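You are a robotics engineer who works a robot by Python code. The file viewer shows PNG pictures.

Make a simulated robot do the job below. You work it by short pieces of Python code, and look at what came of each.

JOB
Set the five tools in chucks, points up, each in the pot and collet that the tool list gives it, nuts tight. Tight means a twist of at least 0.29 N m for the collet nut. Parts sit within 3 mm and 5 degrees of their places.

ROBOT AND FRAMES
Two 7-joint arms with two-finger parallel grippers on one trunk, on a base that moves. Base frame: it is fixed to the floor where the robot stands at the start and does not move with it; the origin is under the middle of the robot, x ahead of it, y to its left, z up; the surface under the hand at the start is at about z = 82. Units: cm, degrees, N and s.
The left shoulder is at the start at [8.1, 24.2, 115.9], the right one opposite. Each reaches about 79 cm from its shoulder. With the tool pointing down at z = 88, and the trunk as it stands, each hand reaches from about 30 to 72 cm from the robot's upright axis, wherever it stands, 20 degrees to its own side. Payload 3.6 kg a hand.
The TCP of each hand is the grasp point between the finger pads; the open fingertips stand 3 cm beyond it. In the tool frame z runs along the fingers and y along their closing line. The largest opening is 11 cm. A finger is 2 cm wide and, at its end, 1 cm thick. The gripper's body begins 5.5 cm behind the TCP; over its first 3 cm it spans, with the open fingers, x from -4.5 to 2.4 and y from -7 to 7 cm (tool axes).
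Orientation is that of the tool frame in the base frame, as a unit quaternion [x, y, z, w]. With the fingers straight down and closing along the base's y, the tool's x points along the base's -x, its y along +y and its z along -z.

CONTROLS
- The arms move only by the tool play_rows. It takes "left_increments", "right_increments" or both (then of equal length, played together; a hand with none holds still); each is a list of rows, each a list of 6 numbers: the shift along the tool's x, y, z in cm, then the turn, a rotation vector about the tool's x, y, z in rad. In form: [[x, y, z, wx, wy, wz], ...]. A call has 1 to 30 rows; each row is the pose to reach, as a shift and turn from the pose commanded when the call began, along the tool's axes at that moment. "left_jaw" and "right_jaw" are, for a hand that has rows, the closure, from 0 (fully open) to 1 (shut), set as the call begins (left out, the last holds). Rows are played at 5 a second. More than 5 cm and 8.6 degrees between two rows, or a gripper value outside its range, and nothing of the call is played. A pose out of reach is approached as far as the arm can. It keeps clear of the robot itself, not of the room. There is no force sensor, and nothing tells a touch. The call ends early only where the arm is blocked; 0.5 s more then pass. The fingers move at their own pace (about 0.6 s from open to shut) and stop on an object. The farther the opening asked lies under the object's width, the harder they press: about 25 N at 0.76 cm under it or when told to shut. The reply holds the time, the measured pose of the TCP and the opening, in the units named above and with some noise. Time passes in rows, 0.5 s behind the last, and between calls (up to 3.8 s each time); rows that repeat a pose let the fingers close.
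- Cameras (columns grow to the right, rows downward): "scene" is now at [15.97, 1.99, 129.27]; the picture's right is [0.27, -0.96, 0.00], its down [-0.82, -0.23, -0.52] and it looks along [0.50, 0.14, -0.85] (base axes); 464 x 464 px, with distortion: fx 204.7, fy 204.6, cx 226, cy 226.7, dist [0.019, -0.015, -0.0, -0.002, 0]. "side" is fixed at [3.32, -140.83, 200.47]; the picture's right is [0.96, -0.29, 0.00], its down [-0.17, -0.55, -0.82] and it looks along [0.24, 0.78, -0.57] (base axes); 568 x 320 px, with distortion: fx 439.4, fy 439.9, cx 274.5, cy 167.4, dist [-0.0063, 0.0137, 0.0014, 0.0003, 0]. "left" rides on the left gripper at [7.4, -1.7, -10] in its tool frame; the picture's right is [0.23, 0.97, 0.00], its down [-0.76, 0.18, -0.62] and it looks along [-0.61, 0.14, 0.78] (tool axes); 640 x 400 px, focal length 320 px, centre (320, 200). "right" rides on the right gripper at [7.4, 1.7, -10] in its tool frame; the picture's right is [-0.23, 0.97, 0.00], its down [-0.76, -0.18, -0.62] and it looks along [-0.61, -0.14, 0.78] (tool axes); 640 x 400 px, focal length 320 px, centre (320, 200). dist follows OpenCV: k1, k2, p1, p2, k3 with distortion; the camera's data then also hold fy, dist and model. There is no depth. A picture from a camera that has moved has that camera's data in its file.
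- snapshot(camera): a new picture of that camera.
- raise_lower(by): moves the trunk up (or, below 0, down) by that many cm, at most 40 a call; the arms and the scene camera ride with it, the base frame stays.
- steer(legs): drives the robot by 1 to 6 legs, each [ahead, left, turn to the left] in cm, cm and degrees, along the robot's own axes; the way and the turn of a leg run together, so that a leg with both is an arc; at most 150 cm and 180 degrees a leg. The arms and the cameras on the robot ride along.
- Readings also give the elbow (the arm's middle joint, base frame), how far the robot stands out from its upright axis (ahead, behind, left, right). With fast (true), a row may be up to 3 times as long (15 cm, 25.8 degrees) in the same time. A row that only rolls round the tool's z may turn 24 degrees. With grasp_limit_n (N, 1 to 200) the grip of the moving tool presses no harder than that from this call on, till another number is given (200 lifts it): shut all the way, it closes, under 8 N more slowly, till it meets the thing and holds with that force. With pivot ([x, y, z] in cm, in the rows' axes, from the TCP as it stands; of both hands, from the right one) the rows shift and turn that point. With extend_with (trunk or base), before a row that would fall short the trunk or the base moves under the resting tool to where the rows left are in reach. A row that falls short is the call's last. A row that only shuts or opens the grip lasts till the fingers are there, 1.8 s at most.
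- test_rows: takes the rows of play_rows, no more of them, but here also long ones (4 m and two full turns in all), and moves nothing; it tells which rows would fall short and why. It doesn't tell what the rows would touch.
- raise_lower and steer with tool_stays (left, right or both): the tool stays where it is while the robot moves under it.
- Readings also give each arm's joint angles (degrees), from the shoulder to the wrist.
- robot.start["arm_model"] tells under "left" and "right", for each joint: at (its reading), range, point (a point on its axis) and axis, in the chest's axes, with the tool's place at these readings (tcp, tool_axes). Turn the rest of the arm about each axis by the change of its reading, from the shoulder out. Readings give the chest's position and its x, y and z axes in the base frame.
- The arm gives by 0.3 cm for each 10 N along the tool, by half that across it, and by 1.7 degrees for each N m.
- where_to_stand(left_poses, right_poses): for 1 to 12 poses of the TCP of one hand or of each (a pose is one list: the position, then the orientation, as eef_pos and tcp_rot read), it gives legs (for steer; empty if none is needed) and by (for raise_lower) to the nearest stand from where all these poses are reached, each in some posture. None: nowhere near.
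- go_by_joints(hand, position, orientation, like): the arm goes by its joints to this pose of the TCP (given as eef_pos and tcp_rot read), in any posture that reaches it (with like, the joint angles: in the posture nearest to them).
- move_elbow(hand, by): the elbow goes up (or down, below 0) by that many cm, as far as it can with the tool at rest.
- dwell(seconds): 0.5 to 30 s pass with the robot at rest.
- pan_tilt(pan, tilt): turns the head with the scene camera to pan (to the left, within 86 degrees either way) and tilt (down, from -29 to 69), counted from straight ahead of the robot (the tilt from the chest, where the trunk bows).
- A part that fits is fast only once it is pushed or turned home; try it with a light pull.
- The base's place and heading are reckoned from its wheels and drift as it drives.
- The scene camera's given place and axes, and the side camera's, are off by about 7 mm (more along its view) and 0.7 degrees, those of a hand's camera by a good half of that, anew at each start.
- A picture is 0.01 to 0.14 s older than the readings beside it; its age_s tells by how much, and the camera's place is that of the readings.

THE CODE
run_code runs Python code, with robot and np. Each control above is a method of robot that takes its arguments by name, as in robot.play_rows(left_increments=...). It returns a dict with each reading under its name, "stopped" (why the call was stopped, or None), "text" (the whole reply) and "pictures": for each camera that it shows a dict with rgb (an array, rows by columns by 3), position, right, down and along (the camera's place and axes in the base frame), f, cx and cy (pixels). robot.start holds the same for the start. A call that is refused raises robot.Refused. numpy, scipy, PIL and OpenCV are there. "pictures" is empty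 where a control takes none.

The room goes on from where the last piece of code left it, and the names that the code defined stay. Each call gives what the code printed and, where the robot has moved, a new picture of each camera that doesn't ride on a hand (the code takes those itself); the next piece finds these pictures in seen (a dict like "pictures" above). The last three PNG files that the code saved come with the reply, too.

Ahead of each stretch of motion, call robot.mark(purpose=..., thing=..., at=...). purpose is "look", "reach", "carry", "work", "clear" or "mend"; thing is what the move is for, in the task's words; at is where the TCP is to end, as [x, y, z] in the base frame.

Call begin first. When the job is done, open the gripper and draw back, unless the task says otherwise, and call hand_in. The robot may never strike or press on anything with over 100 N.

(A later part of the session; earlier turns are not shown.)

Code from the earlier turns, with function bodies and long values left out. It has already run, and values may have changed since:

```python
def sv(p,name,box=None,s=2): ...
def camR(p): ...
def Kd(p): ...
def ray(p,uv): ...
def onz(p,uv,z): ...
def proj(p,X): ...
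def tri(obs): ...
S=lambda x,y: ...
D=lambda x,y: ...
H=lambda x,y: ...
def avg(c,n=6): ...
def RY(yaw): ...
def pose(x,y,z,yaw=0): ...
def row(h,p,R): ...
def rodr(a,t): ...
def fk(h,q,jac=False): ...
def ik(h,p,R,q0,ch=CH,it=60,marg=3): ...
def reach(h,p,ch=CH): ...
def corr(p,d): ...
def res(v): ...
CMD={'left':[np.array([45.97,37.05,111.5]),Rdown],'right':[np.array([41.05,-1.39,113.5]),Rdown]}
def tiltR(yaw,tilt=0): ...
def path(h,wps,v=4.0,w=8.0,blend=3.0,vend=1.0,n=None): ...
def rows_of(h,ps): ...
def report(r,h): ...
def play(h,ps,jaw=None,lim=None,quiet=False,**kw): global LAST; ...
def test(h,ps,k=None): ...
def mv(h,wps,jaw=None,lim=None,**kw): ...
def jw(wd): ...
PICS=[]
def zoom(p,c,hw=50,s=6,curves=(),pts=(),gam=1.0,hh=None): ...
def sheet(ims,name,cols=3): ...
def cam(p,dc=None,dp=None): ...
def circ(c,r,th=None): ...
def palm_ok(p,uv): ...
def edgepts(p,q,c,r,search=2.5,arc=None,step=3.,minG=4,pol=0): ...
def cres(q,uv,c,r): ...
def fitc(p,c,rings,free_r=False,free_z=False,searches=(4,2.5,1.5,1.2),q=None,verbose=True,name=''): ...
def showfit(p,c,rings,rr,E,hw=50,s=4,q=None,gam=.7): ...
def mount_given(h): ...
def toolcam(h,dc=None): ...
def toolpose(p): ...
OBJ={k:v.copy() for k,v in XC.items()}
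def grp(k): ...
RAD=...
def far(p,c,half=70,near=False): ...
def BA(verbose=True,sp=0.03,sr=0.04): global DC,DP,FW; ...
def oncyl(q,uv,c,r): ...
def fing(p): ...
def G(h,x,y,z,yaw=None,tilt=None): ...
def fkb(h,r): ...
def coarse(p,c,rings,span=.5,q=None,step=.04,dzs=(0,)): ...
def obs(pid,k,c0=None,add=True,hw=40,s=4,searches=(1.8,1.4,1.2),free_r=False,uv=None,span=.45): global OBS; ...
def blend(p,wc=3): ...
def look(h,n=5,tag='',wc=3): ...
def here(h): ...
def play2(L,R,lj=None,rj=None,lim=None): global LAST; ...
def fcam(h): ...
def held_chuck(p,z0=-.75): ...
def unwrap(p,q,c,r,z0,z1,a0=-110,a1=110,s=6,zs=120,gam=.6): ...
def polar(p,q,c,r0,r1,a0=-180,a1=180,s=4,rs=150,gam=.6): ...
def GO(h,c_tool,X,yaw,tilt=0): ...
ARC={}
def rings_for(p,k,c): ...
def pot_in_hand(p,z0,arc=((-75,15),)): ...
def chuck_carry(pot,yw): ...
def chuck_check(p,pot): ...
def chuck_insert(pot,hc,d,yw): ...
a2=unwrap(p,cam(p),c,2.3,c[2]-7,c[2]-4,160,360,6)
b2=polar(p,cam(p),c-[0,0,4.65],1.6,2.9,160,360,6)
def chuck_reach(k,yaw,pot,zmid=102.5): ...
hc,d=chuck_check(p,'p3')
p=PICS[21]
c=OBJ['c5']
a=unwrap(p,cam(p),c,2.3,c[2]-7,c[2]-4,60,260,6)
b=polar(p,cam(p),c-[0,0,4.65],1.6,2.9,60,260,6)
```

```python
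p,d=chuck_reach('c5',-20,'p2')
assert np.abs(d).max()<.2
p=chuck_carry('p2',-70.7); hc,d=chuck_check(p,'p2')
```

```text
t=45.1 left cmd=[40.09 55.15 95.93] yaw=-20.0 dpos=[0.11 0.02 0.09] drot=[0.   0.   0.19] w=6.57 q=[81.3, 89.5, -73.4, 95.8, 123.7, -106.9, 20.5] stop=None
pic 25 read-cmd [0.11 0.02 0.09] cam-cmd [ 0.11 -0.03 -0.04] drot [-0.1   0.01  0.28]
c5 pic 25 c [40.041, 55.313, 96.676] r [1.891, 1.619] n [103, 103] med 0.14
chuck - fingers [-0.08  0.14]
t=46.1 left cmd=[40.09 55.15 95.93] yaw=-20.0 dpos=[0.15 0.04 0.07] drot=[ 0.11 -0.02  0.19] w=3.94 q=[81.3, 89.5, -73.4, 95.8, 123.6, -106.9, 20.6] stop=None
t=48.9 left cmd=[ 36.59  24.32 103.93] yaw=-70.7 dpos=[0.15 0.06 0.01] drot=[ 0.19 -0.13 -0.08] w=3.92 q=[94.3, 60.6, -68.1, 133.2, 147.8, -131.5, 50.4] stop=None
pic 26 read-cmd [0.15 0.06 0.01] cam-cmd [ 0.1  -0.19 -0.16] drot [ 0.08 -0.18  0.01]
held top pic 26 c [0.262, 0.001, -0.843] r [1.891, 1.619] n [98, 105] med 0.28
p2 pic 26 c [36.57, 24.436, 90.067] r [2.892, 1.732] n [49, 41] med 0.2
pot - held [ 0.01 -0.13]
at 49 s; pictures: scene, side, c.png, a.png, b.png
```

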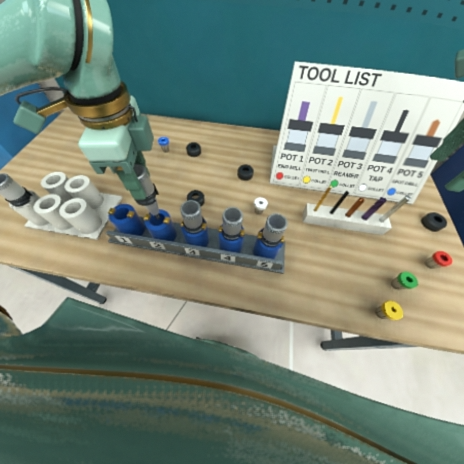

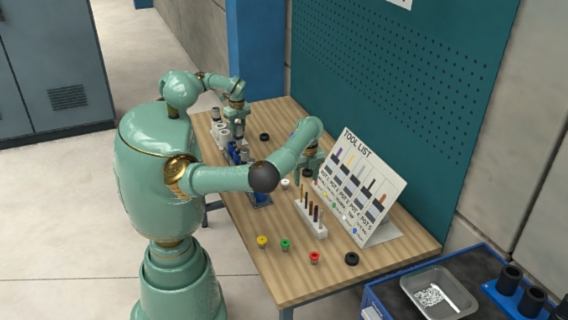

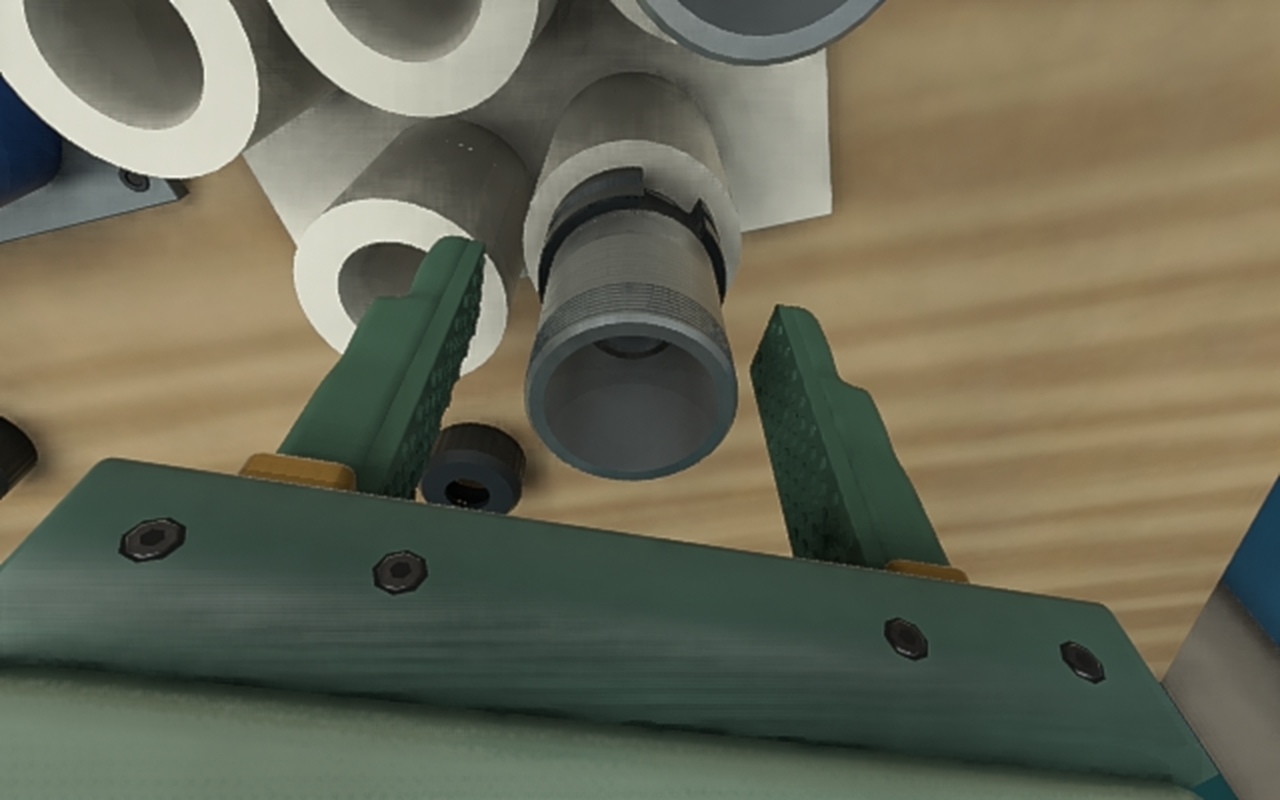

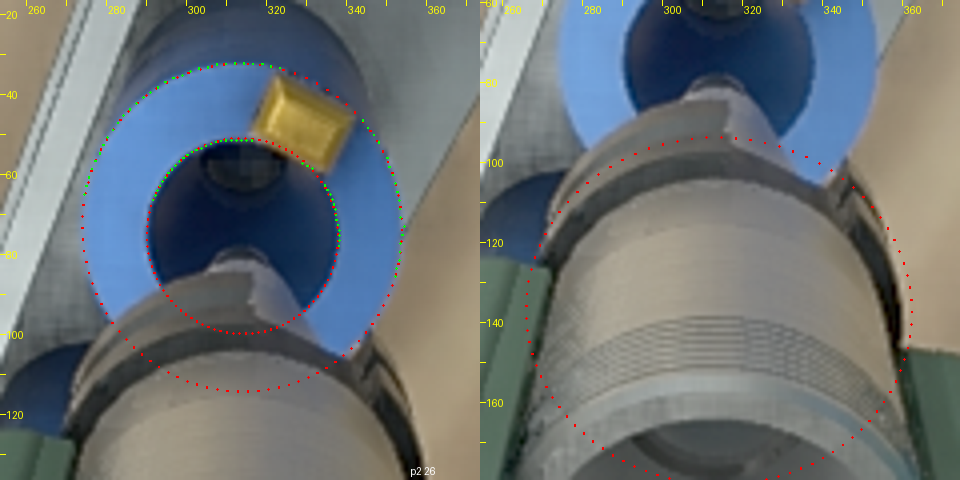

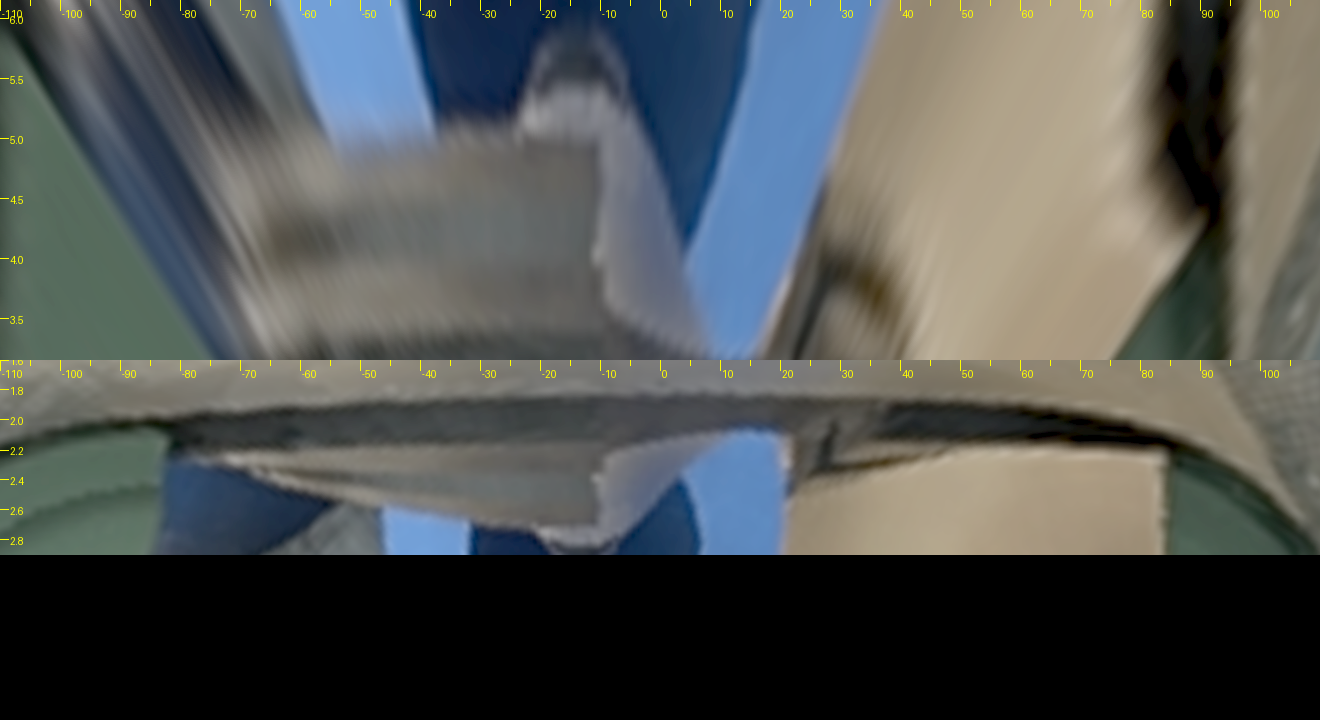

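```python
def chuck_insert(pot,hc,d,yw,tl=0):
    c=CMD['left'][0]; zs=96.66+hc[2]
    X=c+CMD['left'][1].apply(hc)+np.r_[d,0]; x,y,_=X-tiltR(yw,tl).apply(hc)
    ps=path('left',[(x,y,c[2]-1.5,yw,tl),(x,y,zs+1.3,yw,tl)],v=2.5,blend=1)+[np.array([x,y,zs+dz,yw,tl]) for dz in (.7,.2,-.15,-.35)]
    r=play('left',ps); print('seat error',r['left_eef_pos'][2]-zs)
    p=look('left',wc=0); c2=held_chuck(p)[0]; print('top z',fing(p)[0][2]-c2[2])
    if abs(fing(p)[0][2]-c2[2]-96.66)>.3: sv(p,'a.png'); raise RuntimeError('not seated')
    robot.mark(purpose='clear',thing='chuck in pot '+pot[1],at=[x,y,101.5])
    play('left',[np.array([x,y,z,yw,t_]) for z,t_ in ((zs-.1,tl),(zs+.3,tl),(98.5,tl/2),(101.5,0))],jaw=jw(6.5))
    p=look('left'); k='C'+pot[1]; OBJ[k]=np.r_[OBJ[pot][:2],96.66]
    obs(p['id'],k,hw=70,s=4); zoom(p,(320,100),100,5,gam=.7,hh=80).save('a.png')
chuck_insert('p2',hc,d*.9,-71.3,1.9)
p,d=chuck_reach('c3',-75,'p1')
c=OBJ['c3']; a=unwrap(p,cam(p),c,2.3,c[2]-7,c[2]-4,10,230,6); b=polar(p,cam(p),c+np.r_[d*0,-4.65],1.6,2.9,10,230,6); sheet([a,b],'b.png',1)
```

```text
t=50.7 left cmd=[36.59 24.23 95.47] yaw=-71.3 dpos=[ 0.07 -0.05  0.49] drot=[-0.07 -0.16 -0.06] w=3.92 q=[79.5, 60.0, -69.3, 134.2, 129.1, -125.7, 45.0] stop=None
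seat error 0.14333726444978367
pic 27 read-cmd [ 0.07 -0.05  0.49] cam-cmd [0.05 0.01 0.49] drot [-0.2  -0.12  0.01]
held top pic 27 c [0.255, 0.003, -0.835] r [1.891, 1.619] n [94, 108] med 0.27
top z 96.76510275927892
t=51.9 left cmd=[ 36.59  24.23 101.5 ] yaw=-71.3 dpos=[-0.04 -0.08  0.02] drot=[ 0.03 -0.16  0.01] w=6.54 q=[88.8, 60.8, -67.3, 134.3, 142.0, -129.5, 48.4] stop=None
pic 28 read-cmd [-0.04 -0.08  0.02] cam-cmd [ 0.08 -0.14 -0.14] drot [-0.07 -0.09  0.04]
C2 pic 28 c [36.686, 24.391, 96.66] r [1.891, 1.619] n [109, 120] med 0.12
t=54.5 left cmd=[32.6  57.7  95.93] yaw=-75.0 dpos=[-0.01 -0.07 -0.06] drot=[-0.09  0.07  0.11] w=6.54 q=[82.0, 103.6, -78.3, 104.2, 123.7, -100.7, -42.8] stop=None
pic 29 read-cmd [-0.01 -0.07 -0.06] cam-cmd [-0.13 -0.11  0.03] drot [-0.07  0.02  0.15]
c3 pic 29 c [32.602, 57.803, 96.676] r [1.891, 1.619] n [99, 120] med 0.12
chuck - fingers [0.02 0.12]
at 54 s; pictures: scene, side, a.png, c.png, b.png
```

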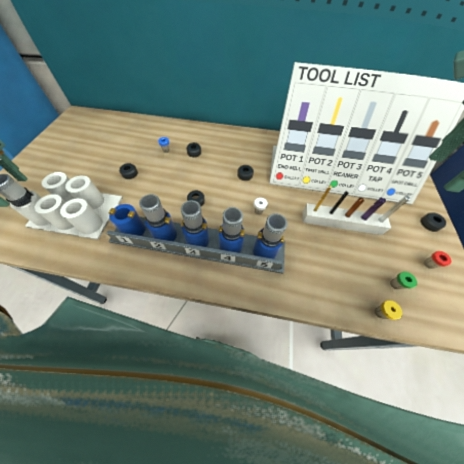

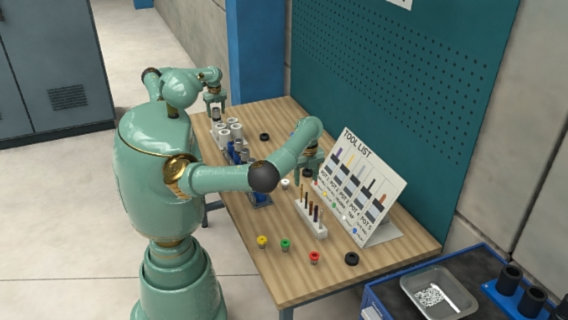

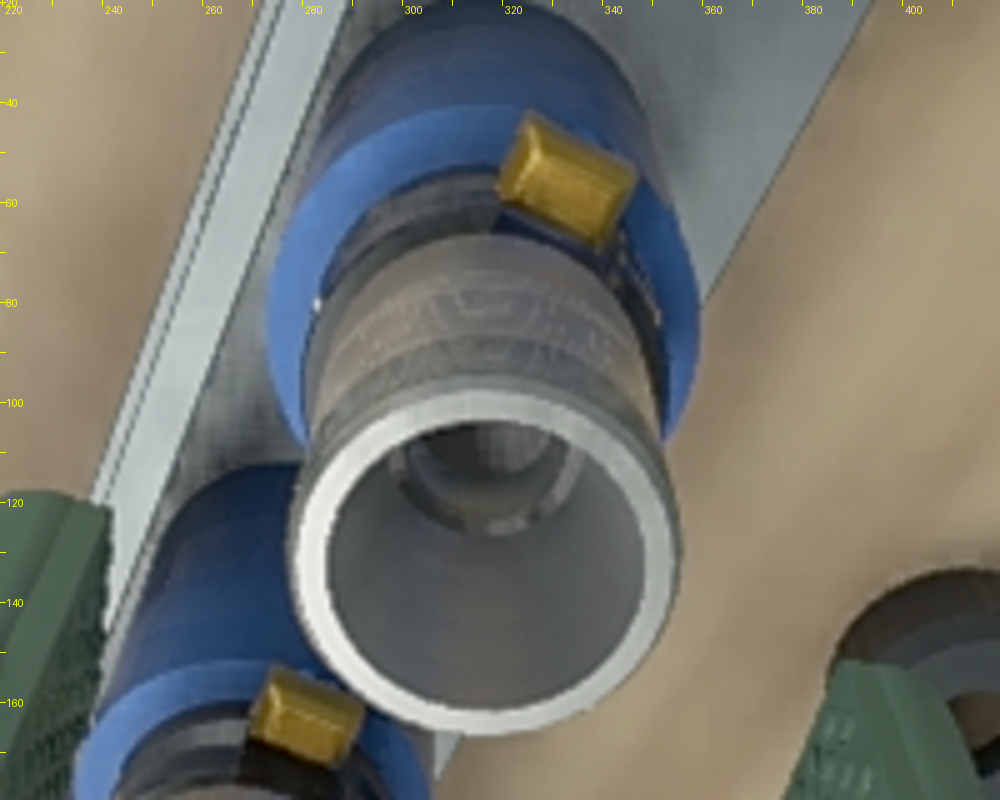

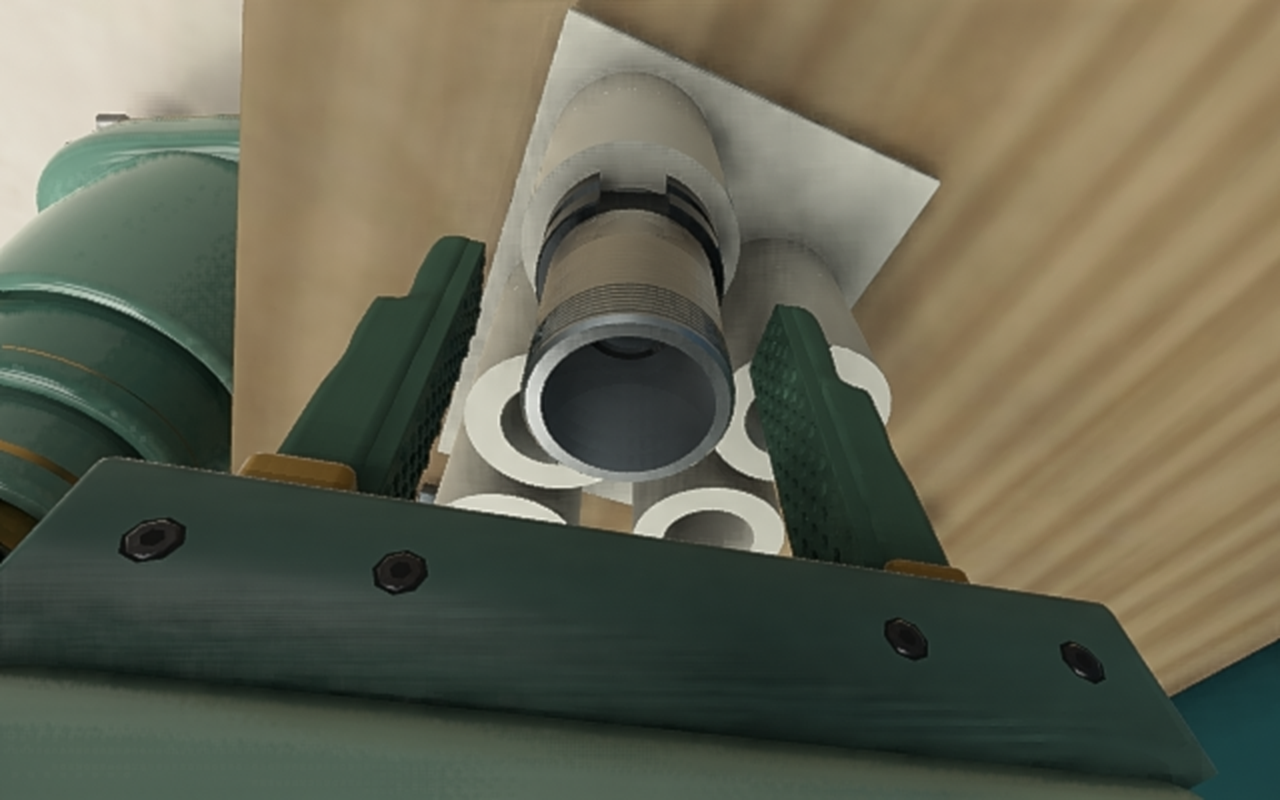

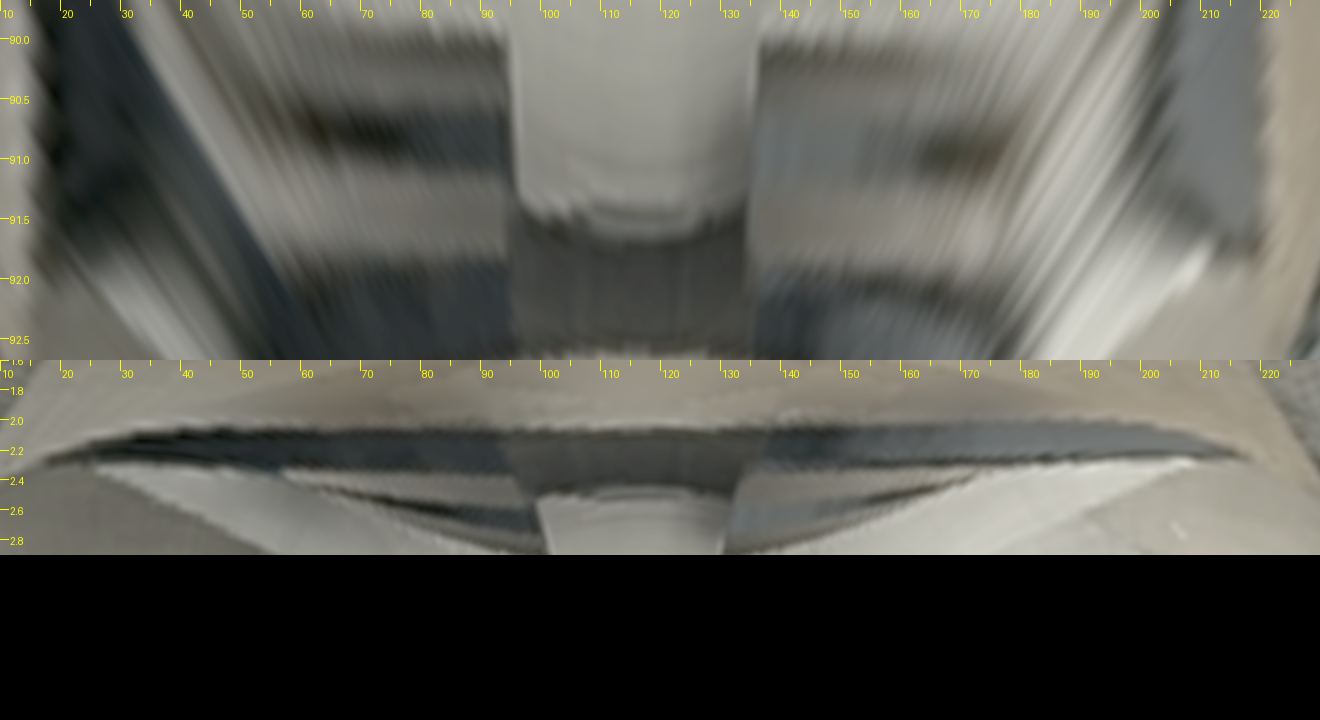

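```python
p=chuck_carry('p1',-94.8); hc,d=chuck_check(p,'p1')
```

```text
t=55.2 left cmd=[32.6  57.7  95.93] yaw=-75.0 dpos=[ 0.02 -0.05 -0.01] drot=[-0.09  0.07  0.11] w=3.92 q=[81.9, 103.5, -78.2, 104.1, 123.8, -100.8, -42.8] stop=None
t=57.7 left cmd=[ 35.69  32.87 103.93] yaw=-94.8 dpos=[ 0.12  0.04 -0.02] drot=[0.25 0.07 0.02] w=3.92 q=[76.9, 75.3, -49.4, 132.1, 150.4, -137.5, 13.3] stop=None
pic 30 read-cmd [ 0.12  0.04 -0.02] cam-cmd [ 0.18 -0.11 -0.11] drot [0.1  0.14 0.07]
held top pic 30 c [0.117, 0.012, -0.731] r [1.891, 1.619] n [108, 120] med 0.13
p1 pic 30 c [35.675, 32.997, 90.067] r [2.892, 1.732] n [48, 35] med 0.19
pot - held [-0.11  0.01]
at 58 s; pictures: scene, side, a.png, b.png
```

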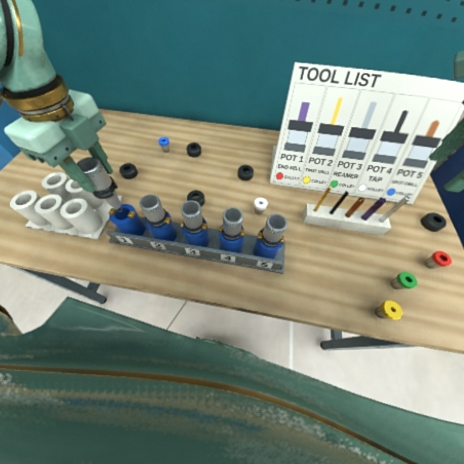

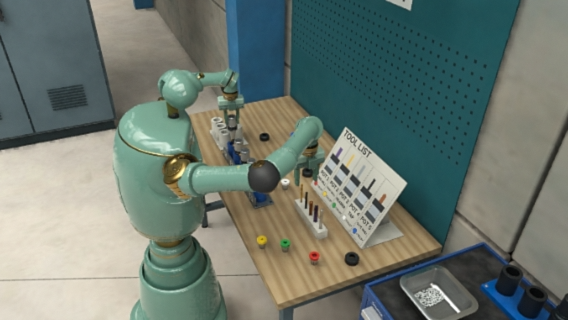

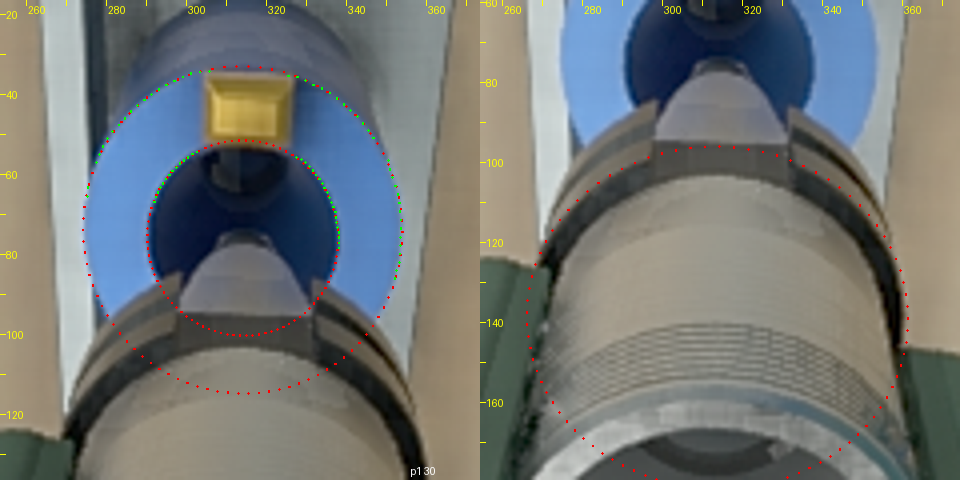

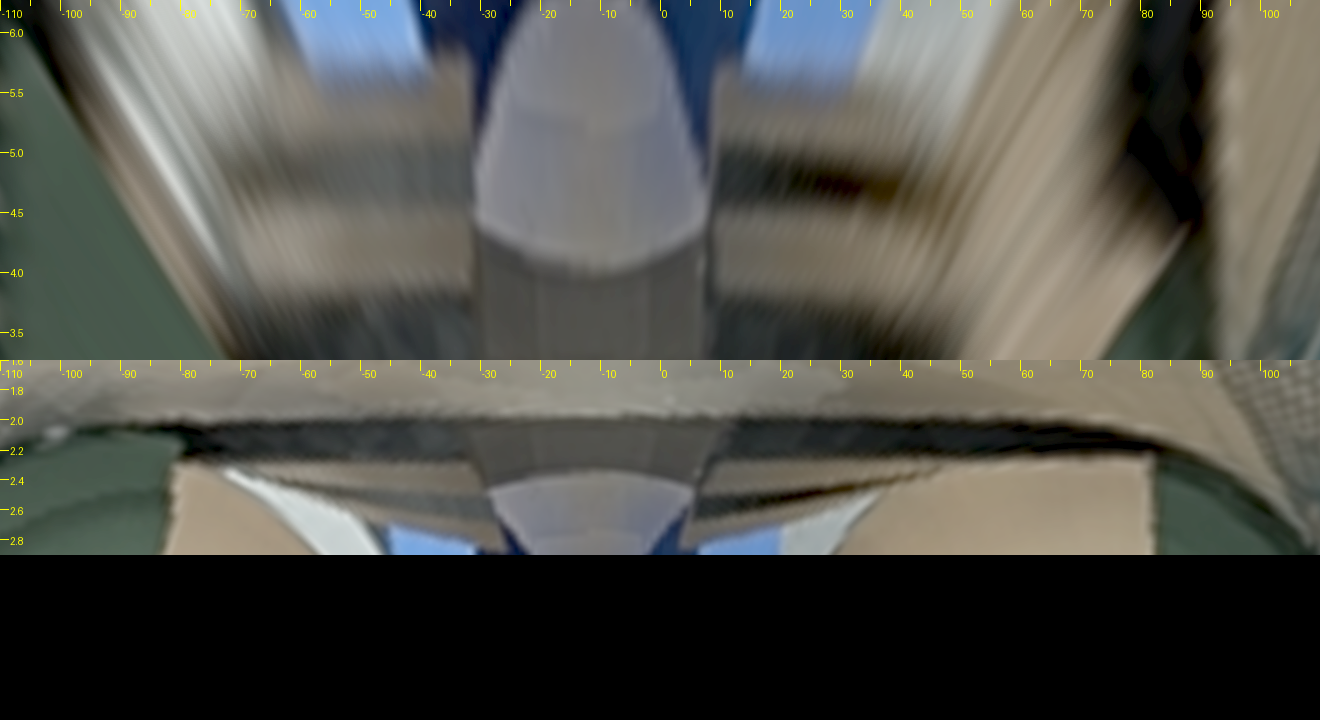

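```python
chuck_insert('p1',hc,d*.9,-95.3,.3)
sd,dp=BA(False,sp=0.05,sr=0.08)
for k in('C1','C2','C3','C4','C5','blue','white'): print(k,OBJ[k])
def profile(p,c,prof,q=None,hw=35,s=12,gam=.7):
    q=q or cam(p); return zoom(p,proj(q,np.array(c)+[0,0,np.mean([z for r,z in prof])]),hw,s,[proj(q,circ(np.array(c)+[0,0,z],r)) for r,z in prof],gam=gam)
prof=[(1.76,0),(1.8,-.9),(1.15,-3.9)]
sheet([profile(PICS[17],OBJ['blue'],prof,s=9),profile(PICS[10],OBJ['green'],prof,s=9)],'b.png')
for tl in(0,-8,-12,-16):
  for yaw in (0,-20):
    g=G('left',*OBJ['blue'][:2],88,yaw,tl); print(tl,yaw,test('left',path('left',[(g[0],g[1],98,yaw,tl),g]))[:200])
print(tiltR(0,-10).apply([0,0,1]))
```

```text
t=59.5 left cmd=[35.58 32.88 95.58] yaw=-95.3 dpos=[ 0.13 -0.09  0.37] drot=[-0.22 -0.06  0.03] w=3.92 q=[58.3, 76.7, -47.3, 133.8, 126.2, -120.6, -0.6] stop=None
seat error 0.02116120582871872
pic 31 read-cmd [ 0.13 -0.09  0.37] cam-cmd [ 0.12 -0.09  0.38] drot [-0.4   0.02  0.1 ]
held top pic 31 c [0.119, 0.012, -0.739] r [1.891, 1.619] n [117, 120] med 0.15
top z 96.66450573765884
t=60.8 left cmd=[ 35.58  32.88 101.5 ] yaw=-95.3 dpos=[ 0.13 -0.04  0.03] drot=[ 0.07 -0.25  0.03] w=6.53 q=[70.4, 76.3, -47.9, 133.0, 142.4, -131.8, 7.7] stop=None
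pic 32 read-cmd [ 0.13 -0.04  0.03] cam-cmd [ 0.26 -0.12  0.05] drot [ 0.01 -0.04  0.04]
C1 pic 32 c [35.627, 32.923, 96.66] r [1.891, 1.619] n [114, 120] med 0.22
cost 1101.6 n 4804 fing rms 0.23
C1 [35.6  32.93 96.63]
C2 [36.65 24.4  96.63]
C3 [37.48 15.87 96.63]
C4 [38.26  7.35 96.63]
C5 [39.2  -1.25 96.63]
blue [68.28 39.14 85.93]
white [51.74  2.66 85.93]
0 0 left hand would fall short: row 13, 14, 15, 16 (row 13: the arm is stretched; short by 1.3 cm and 3.0 degrees; the last pose is in reach with the trunk moved by -5.0 cm; with extend_with the robot loo
0 -20 left hand would fall short: row 10, 11, 12, 13 (row 10: the arm is stretched; short by 1.1 cm and 2.0 degrees; the last pose is in reach with the trunk moved by -5.0 cm; with extend_with the robot loo
-8 0 every row is in reach
-8 -20 every row is in reach
-12 0 every row is in reach
-12 -20 every row is in reach
-16 0 every row is in reach
-16 -20 every row is in reach
[ 0.17  0.   -0.98]
at 61 s; pictures: scene, side, a.png, b.png
```

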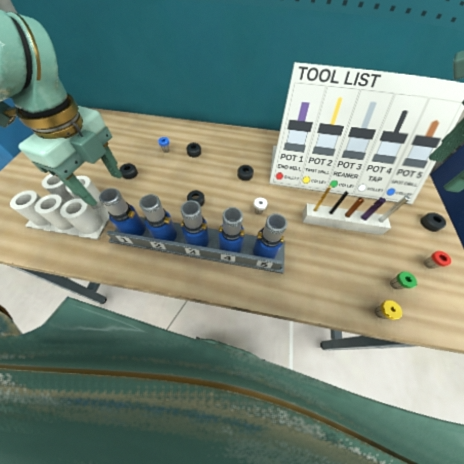

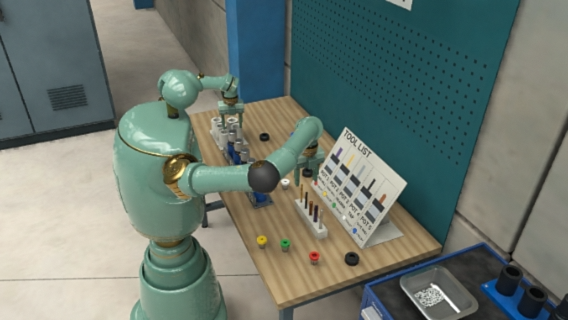

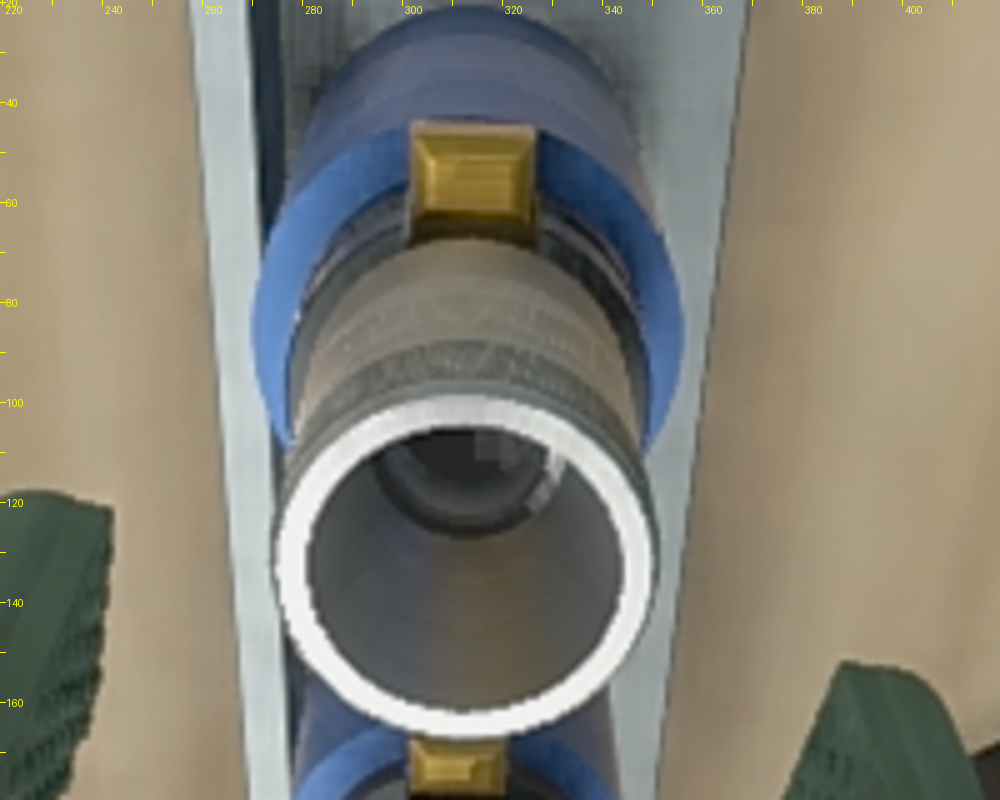

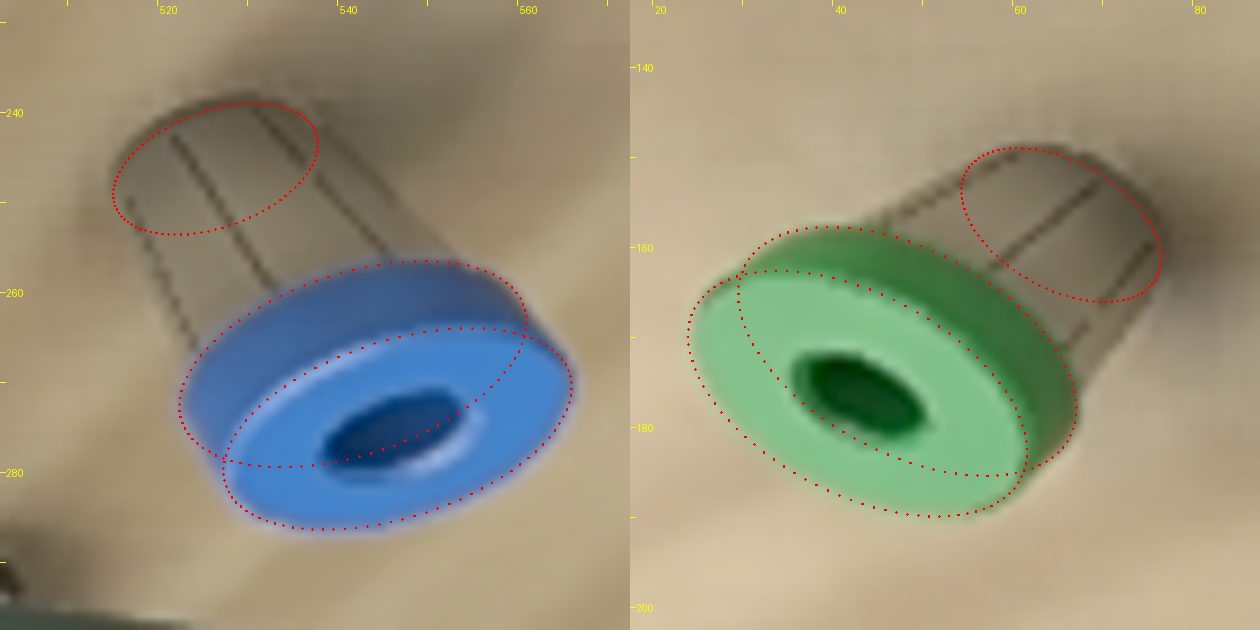

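```python
def sub(q,R,c):
    """camera q seen from a frame with axes R at c"""
    o=dict(q); o['position']=R.T@(q['position']-c)
    for k in('right','down','along'): o[k]=R.T@q[k]
    return o
def upcam(h):
    """hand camera in a frame at the finger TCP whose axes are the base's (commanded orientation)"""
    return sub(fcam(h),CMD[h][1].as_matrix().T,np.zeros(3))
def collet_in_hand(p,k,z0=-2.35):
    q=upcam(p['cam']); a=np.degrees(np.arctan2(q['position'][1],q['position'][0]))
    rg=[(RAD['ko'],0,[(a+180-70,a+180+70)]),(RAD['k_'+k],0,None),(1.8,-.9,[(a-60,a+60)])]
    c0=CMD[p['cam']][1].apply([0,0,-z0])
    c=coarse(p,c0,rg,.35,q=q,dzs=(-.2,0,.2)); c,rr,E=fitc(p,c,rg,free_z=True,q=q,searches=(2,1.5,1.2),name='collet from fingers')
    return c,showfit(p,c,rg,rr,E,60,5,q=q)
g=GO('left',[0,0,2.35],OBJ['blue'],-20,-8)
robot.mark(purpose='reach',thing='blue collet',at=list(g[:3]))
r=mv('left',[(45,35,101.5,-70,-2),(g[0]-1,g[1],95,-20,-8),g],blend=5)
p=look('left'); sv(p,'a.png'); c,im=collet_in_hand(p,'blue'); im.save('b.png'); print(CMD['left'][1].inv().apply(c))
```

```text
t=63.7 left cmd=[68.01 39.26 88.29] yaw=-20.0 dpos=[0.05 0.   0.03] drot=[-0.34 -0.1  -0.23] w=6.53 q=[86.3, 21.5, -53.4, 15.8, 88.9, -94.5, -0.8] stop=None
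pic 33 read-cmd [0.05 0.   0.03] cam-cmd [ 0.09 -0.13 -0.  ] drot [-0.09 -0.2  -0.06]
collet from fingers pic 33 c [0.325, -0.018, -2.281] r [1.764, 0.694, 1.8] n [47, 74, 39] med 0.16
[0.01 0.09 2.3 ]
at 64 s; pictures: scene, side, a.png, b.png
```

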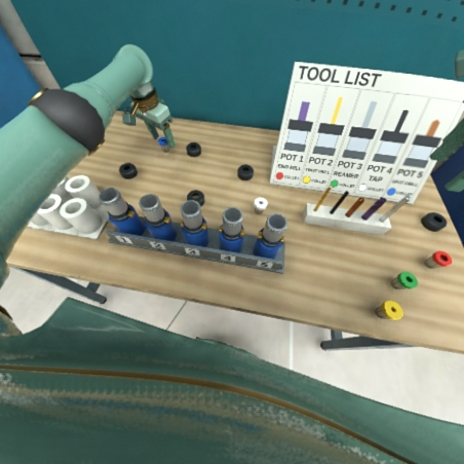

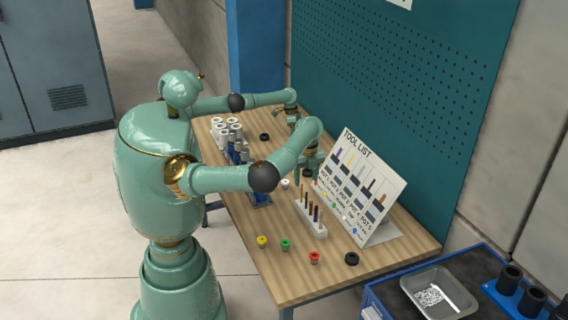

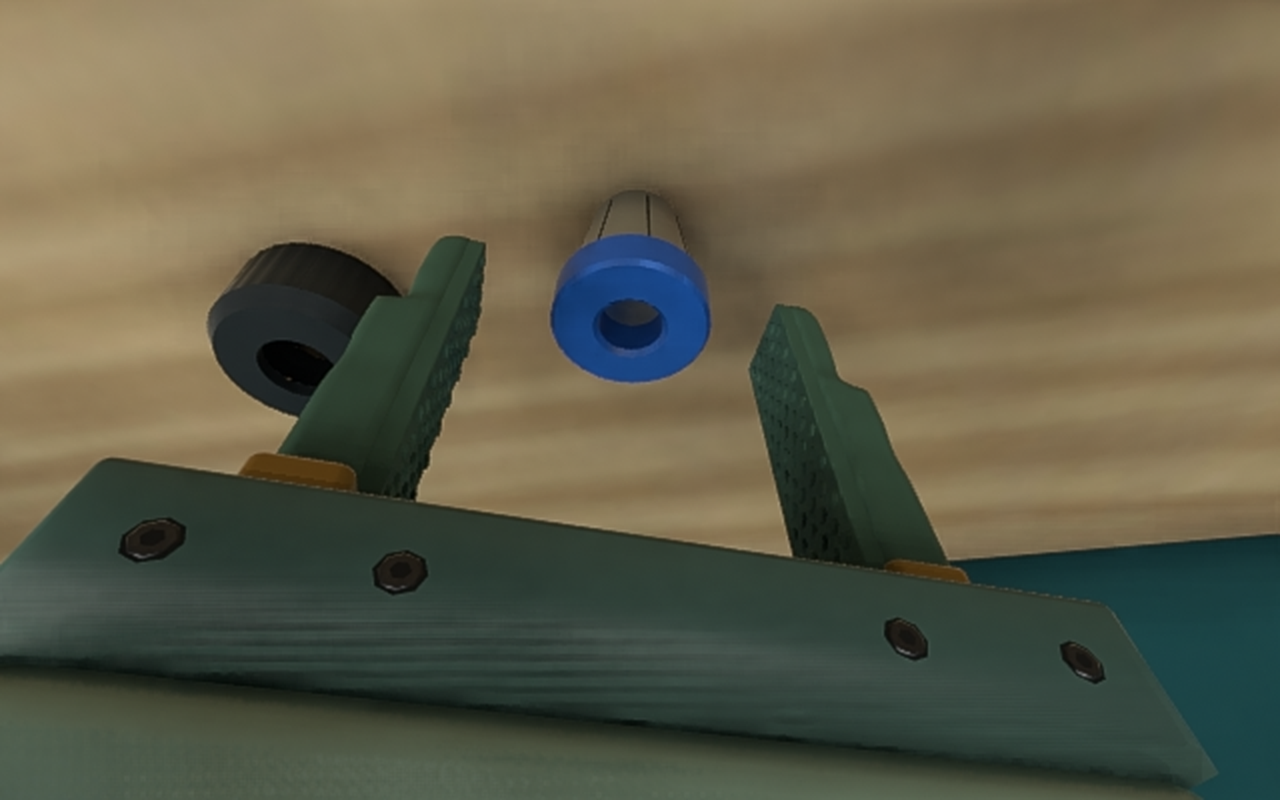

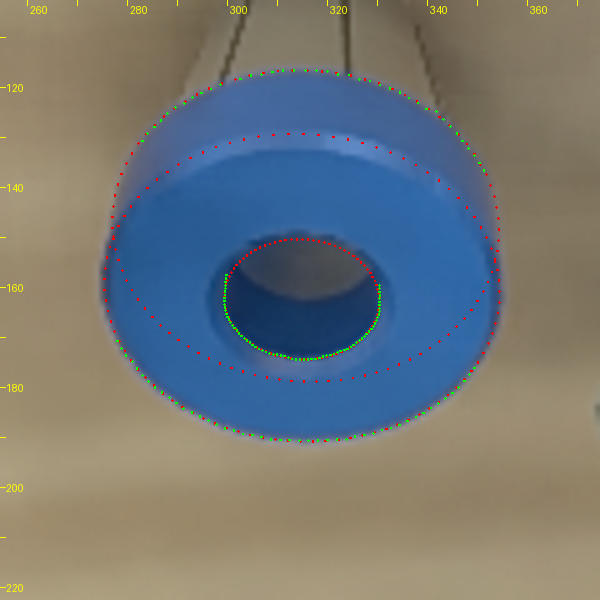

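```python
g=here('left'); g[:2]+=CMD['left'][1].apply([0,.06,0])[:2]; play('left',[g,g],jaw=1.0)
t=GO('left',[0,0,2.3],[*OBJ['C5'][:2],101.6],-20,-8)
robot.mark(purpose='carry',thing='blue collet to pot 5',at=[t[0],t[1],99.8])
r=mv('left',[(g[0]-1,g[1]-.5,95),(44,4,105.5),t],blend=6)
p=look('left'); sv(p,'a.png'); c,im=collet_in_hand(p,'blue'); print(CMD['left'][1].inv().apply(c))
def near_arc(p,c,half): return far(p,c,half,near=True)
ARC[p['id'],'C5']=[near_arc(p,OBJ['C5'],75),near_arc(p,OBJ['C5'],70)]
cc,im2=obs(p['id'],'C5',hw=60,s=5); sheet([im,im2],'b.png'); print(cc-fing(p)[0]-c)
```

```text
t=64.5 left cmd=[68.03 39.31 88.29] yaw=-20.0 dpos=[ 0.07 -0.    0.06] drot=[-0.34 -0.1  -0.23] w=3.45 q=[87.8, 19.7, -52.8, 11.0, 87.7, -93.1, -3.7] stop=None
t=68.3 left cmd=[ 38.94  -1.13 103.91] yaw=-20.0 dpos=[ 0.03 -0.11  0.16] drot=[-0.21 -0.   -0.22] w=3.45 q=[102.9, 12.4, -79.4, 112.9, 130.5, -120.9, 121.5] stop=None
pic 34 read-cmd [ 0.03 -0.11  0.16] cam-cmd [ 0.19 -0.17  0.2 ] drot [-0.19 -0.26  0.06]
collet from fingers pic 34 c [0.296, -0.093, -2.334] r [1.764, 0.694, 1.8] n [44, 74, 40] med 0.14
[0.02 0.01 2.35]
C5 pic 34 c [39.221, -1.22, 96.633] r [1.895, 1.621] n [27, 47] med 0.08
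[-0.02  0.07 -4.98]
at 68 s; pictures: scene, side, a.png, b.png
```

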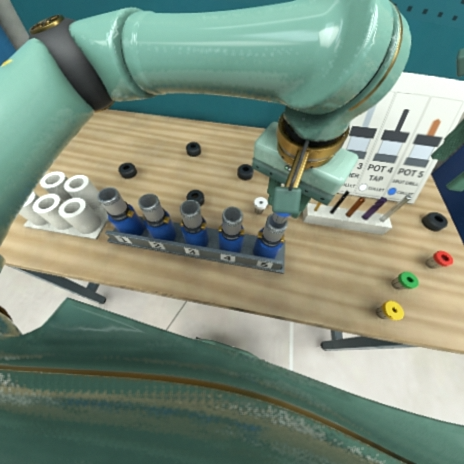

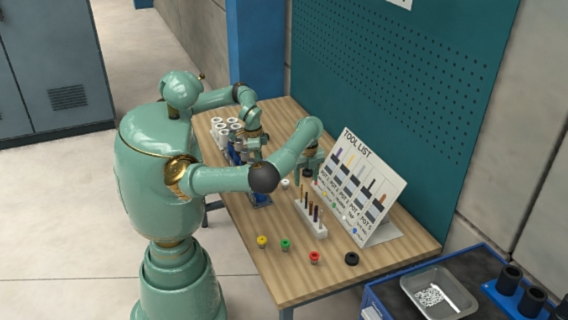

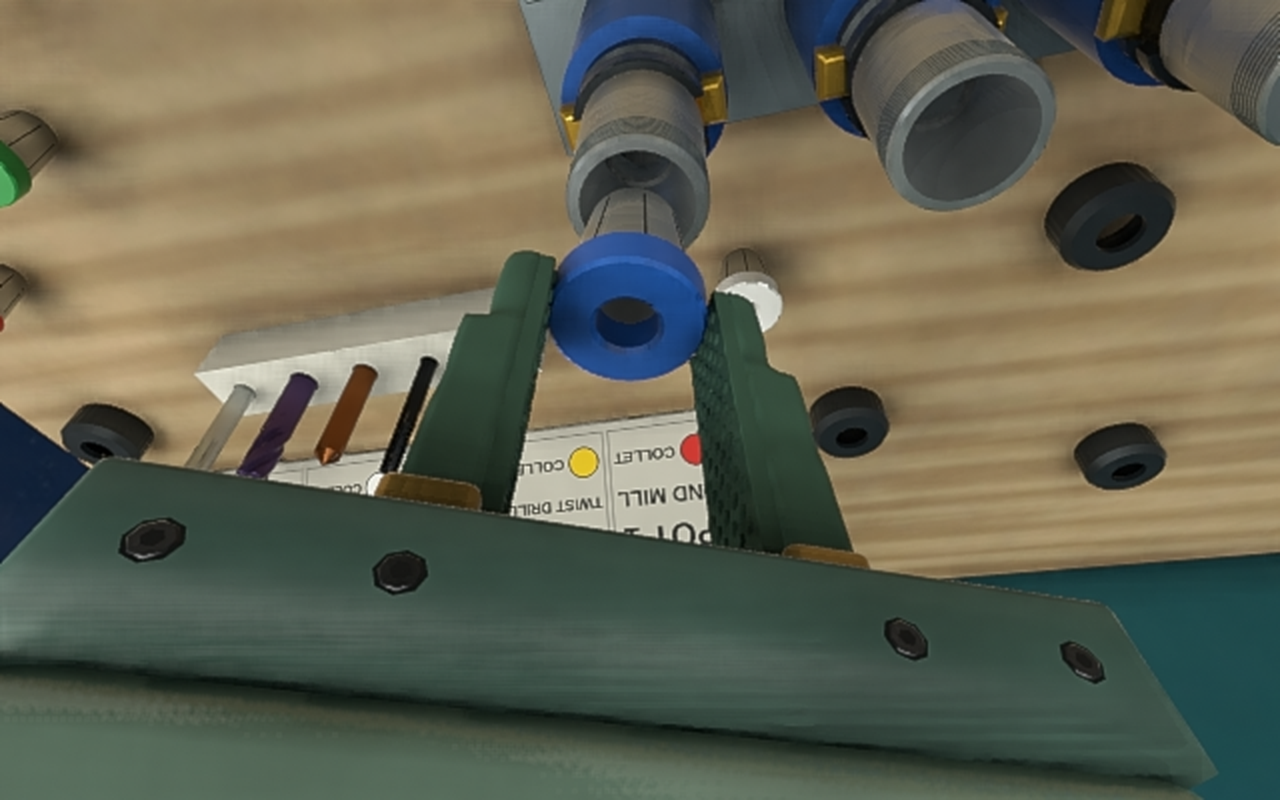

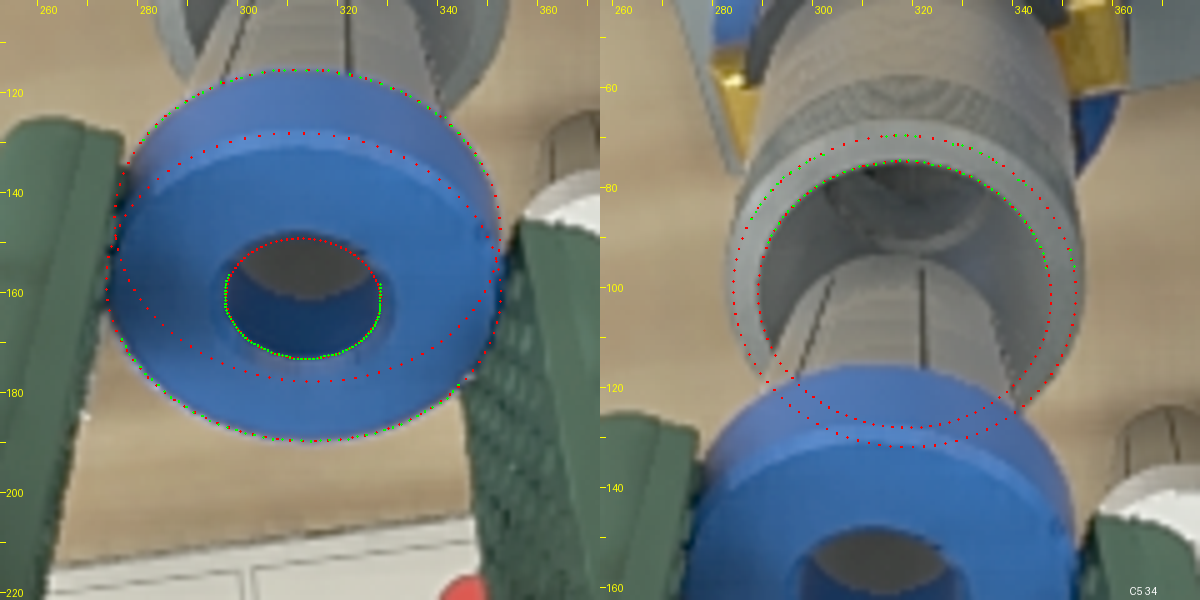

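```python
g=here('left'); g[:2]+=[-.02,.07]; z0=g[2]
def at(g,dz,dyaw=0): h=np.array(g,float); h[2]+=dz; h[3]+=dyaw; return h
r=play('left',[at(g,dz) for dz in(-.7,-1.9,-2.9,-3.5,-3.9,-4.2,-4.4)])
p=look('left',wc=0); c,im=collet_in_hand(p,'blue'); print(fing(p)[0]+c); zoom(p,(315,130),70,7,gam=.7).save('a.png')
```

```text
t=69.8 left cmd=[38.92 -1.06 99.51] yaw=-20.0 dpos=[ 0.11 -0.16  0.35] drot=[-0.14 -0.25 -0.1 ] w=3.45 q=[97.4, 13.1, -82.0, 114.6, 122.7, -118.6, 120.5] stop=None
pic 35 read-cmd [ 0.11 -0.16  0.35] cam-cmd [ 0.17 -0.2   0.52] drot [-0.28 -0.37 -0.06]
collet from fingers pic 35 c [-0.004, -0.041, -2.022] r [1.764, 0.694, 1.8] n [40, 116, 39] med 0.24
[39.02 -1.29 97.89]
at 70 s; pictures: scene, side, a.png
```

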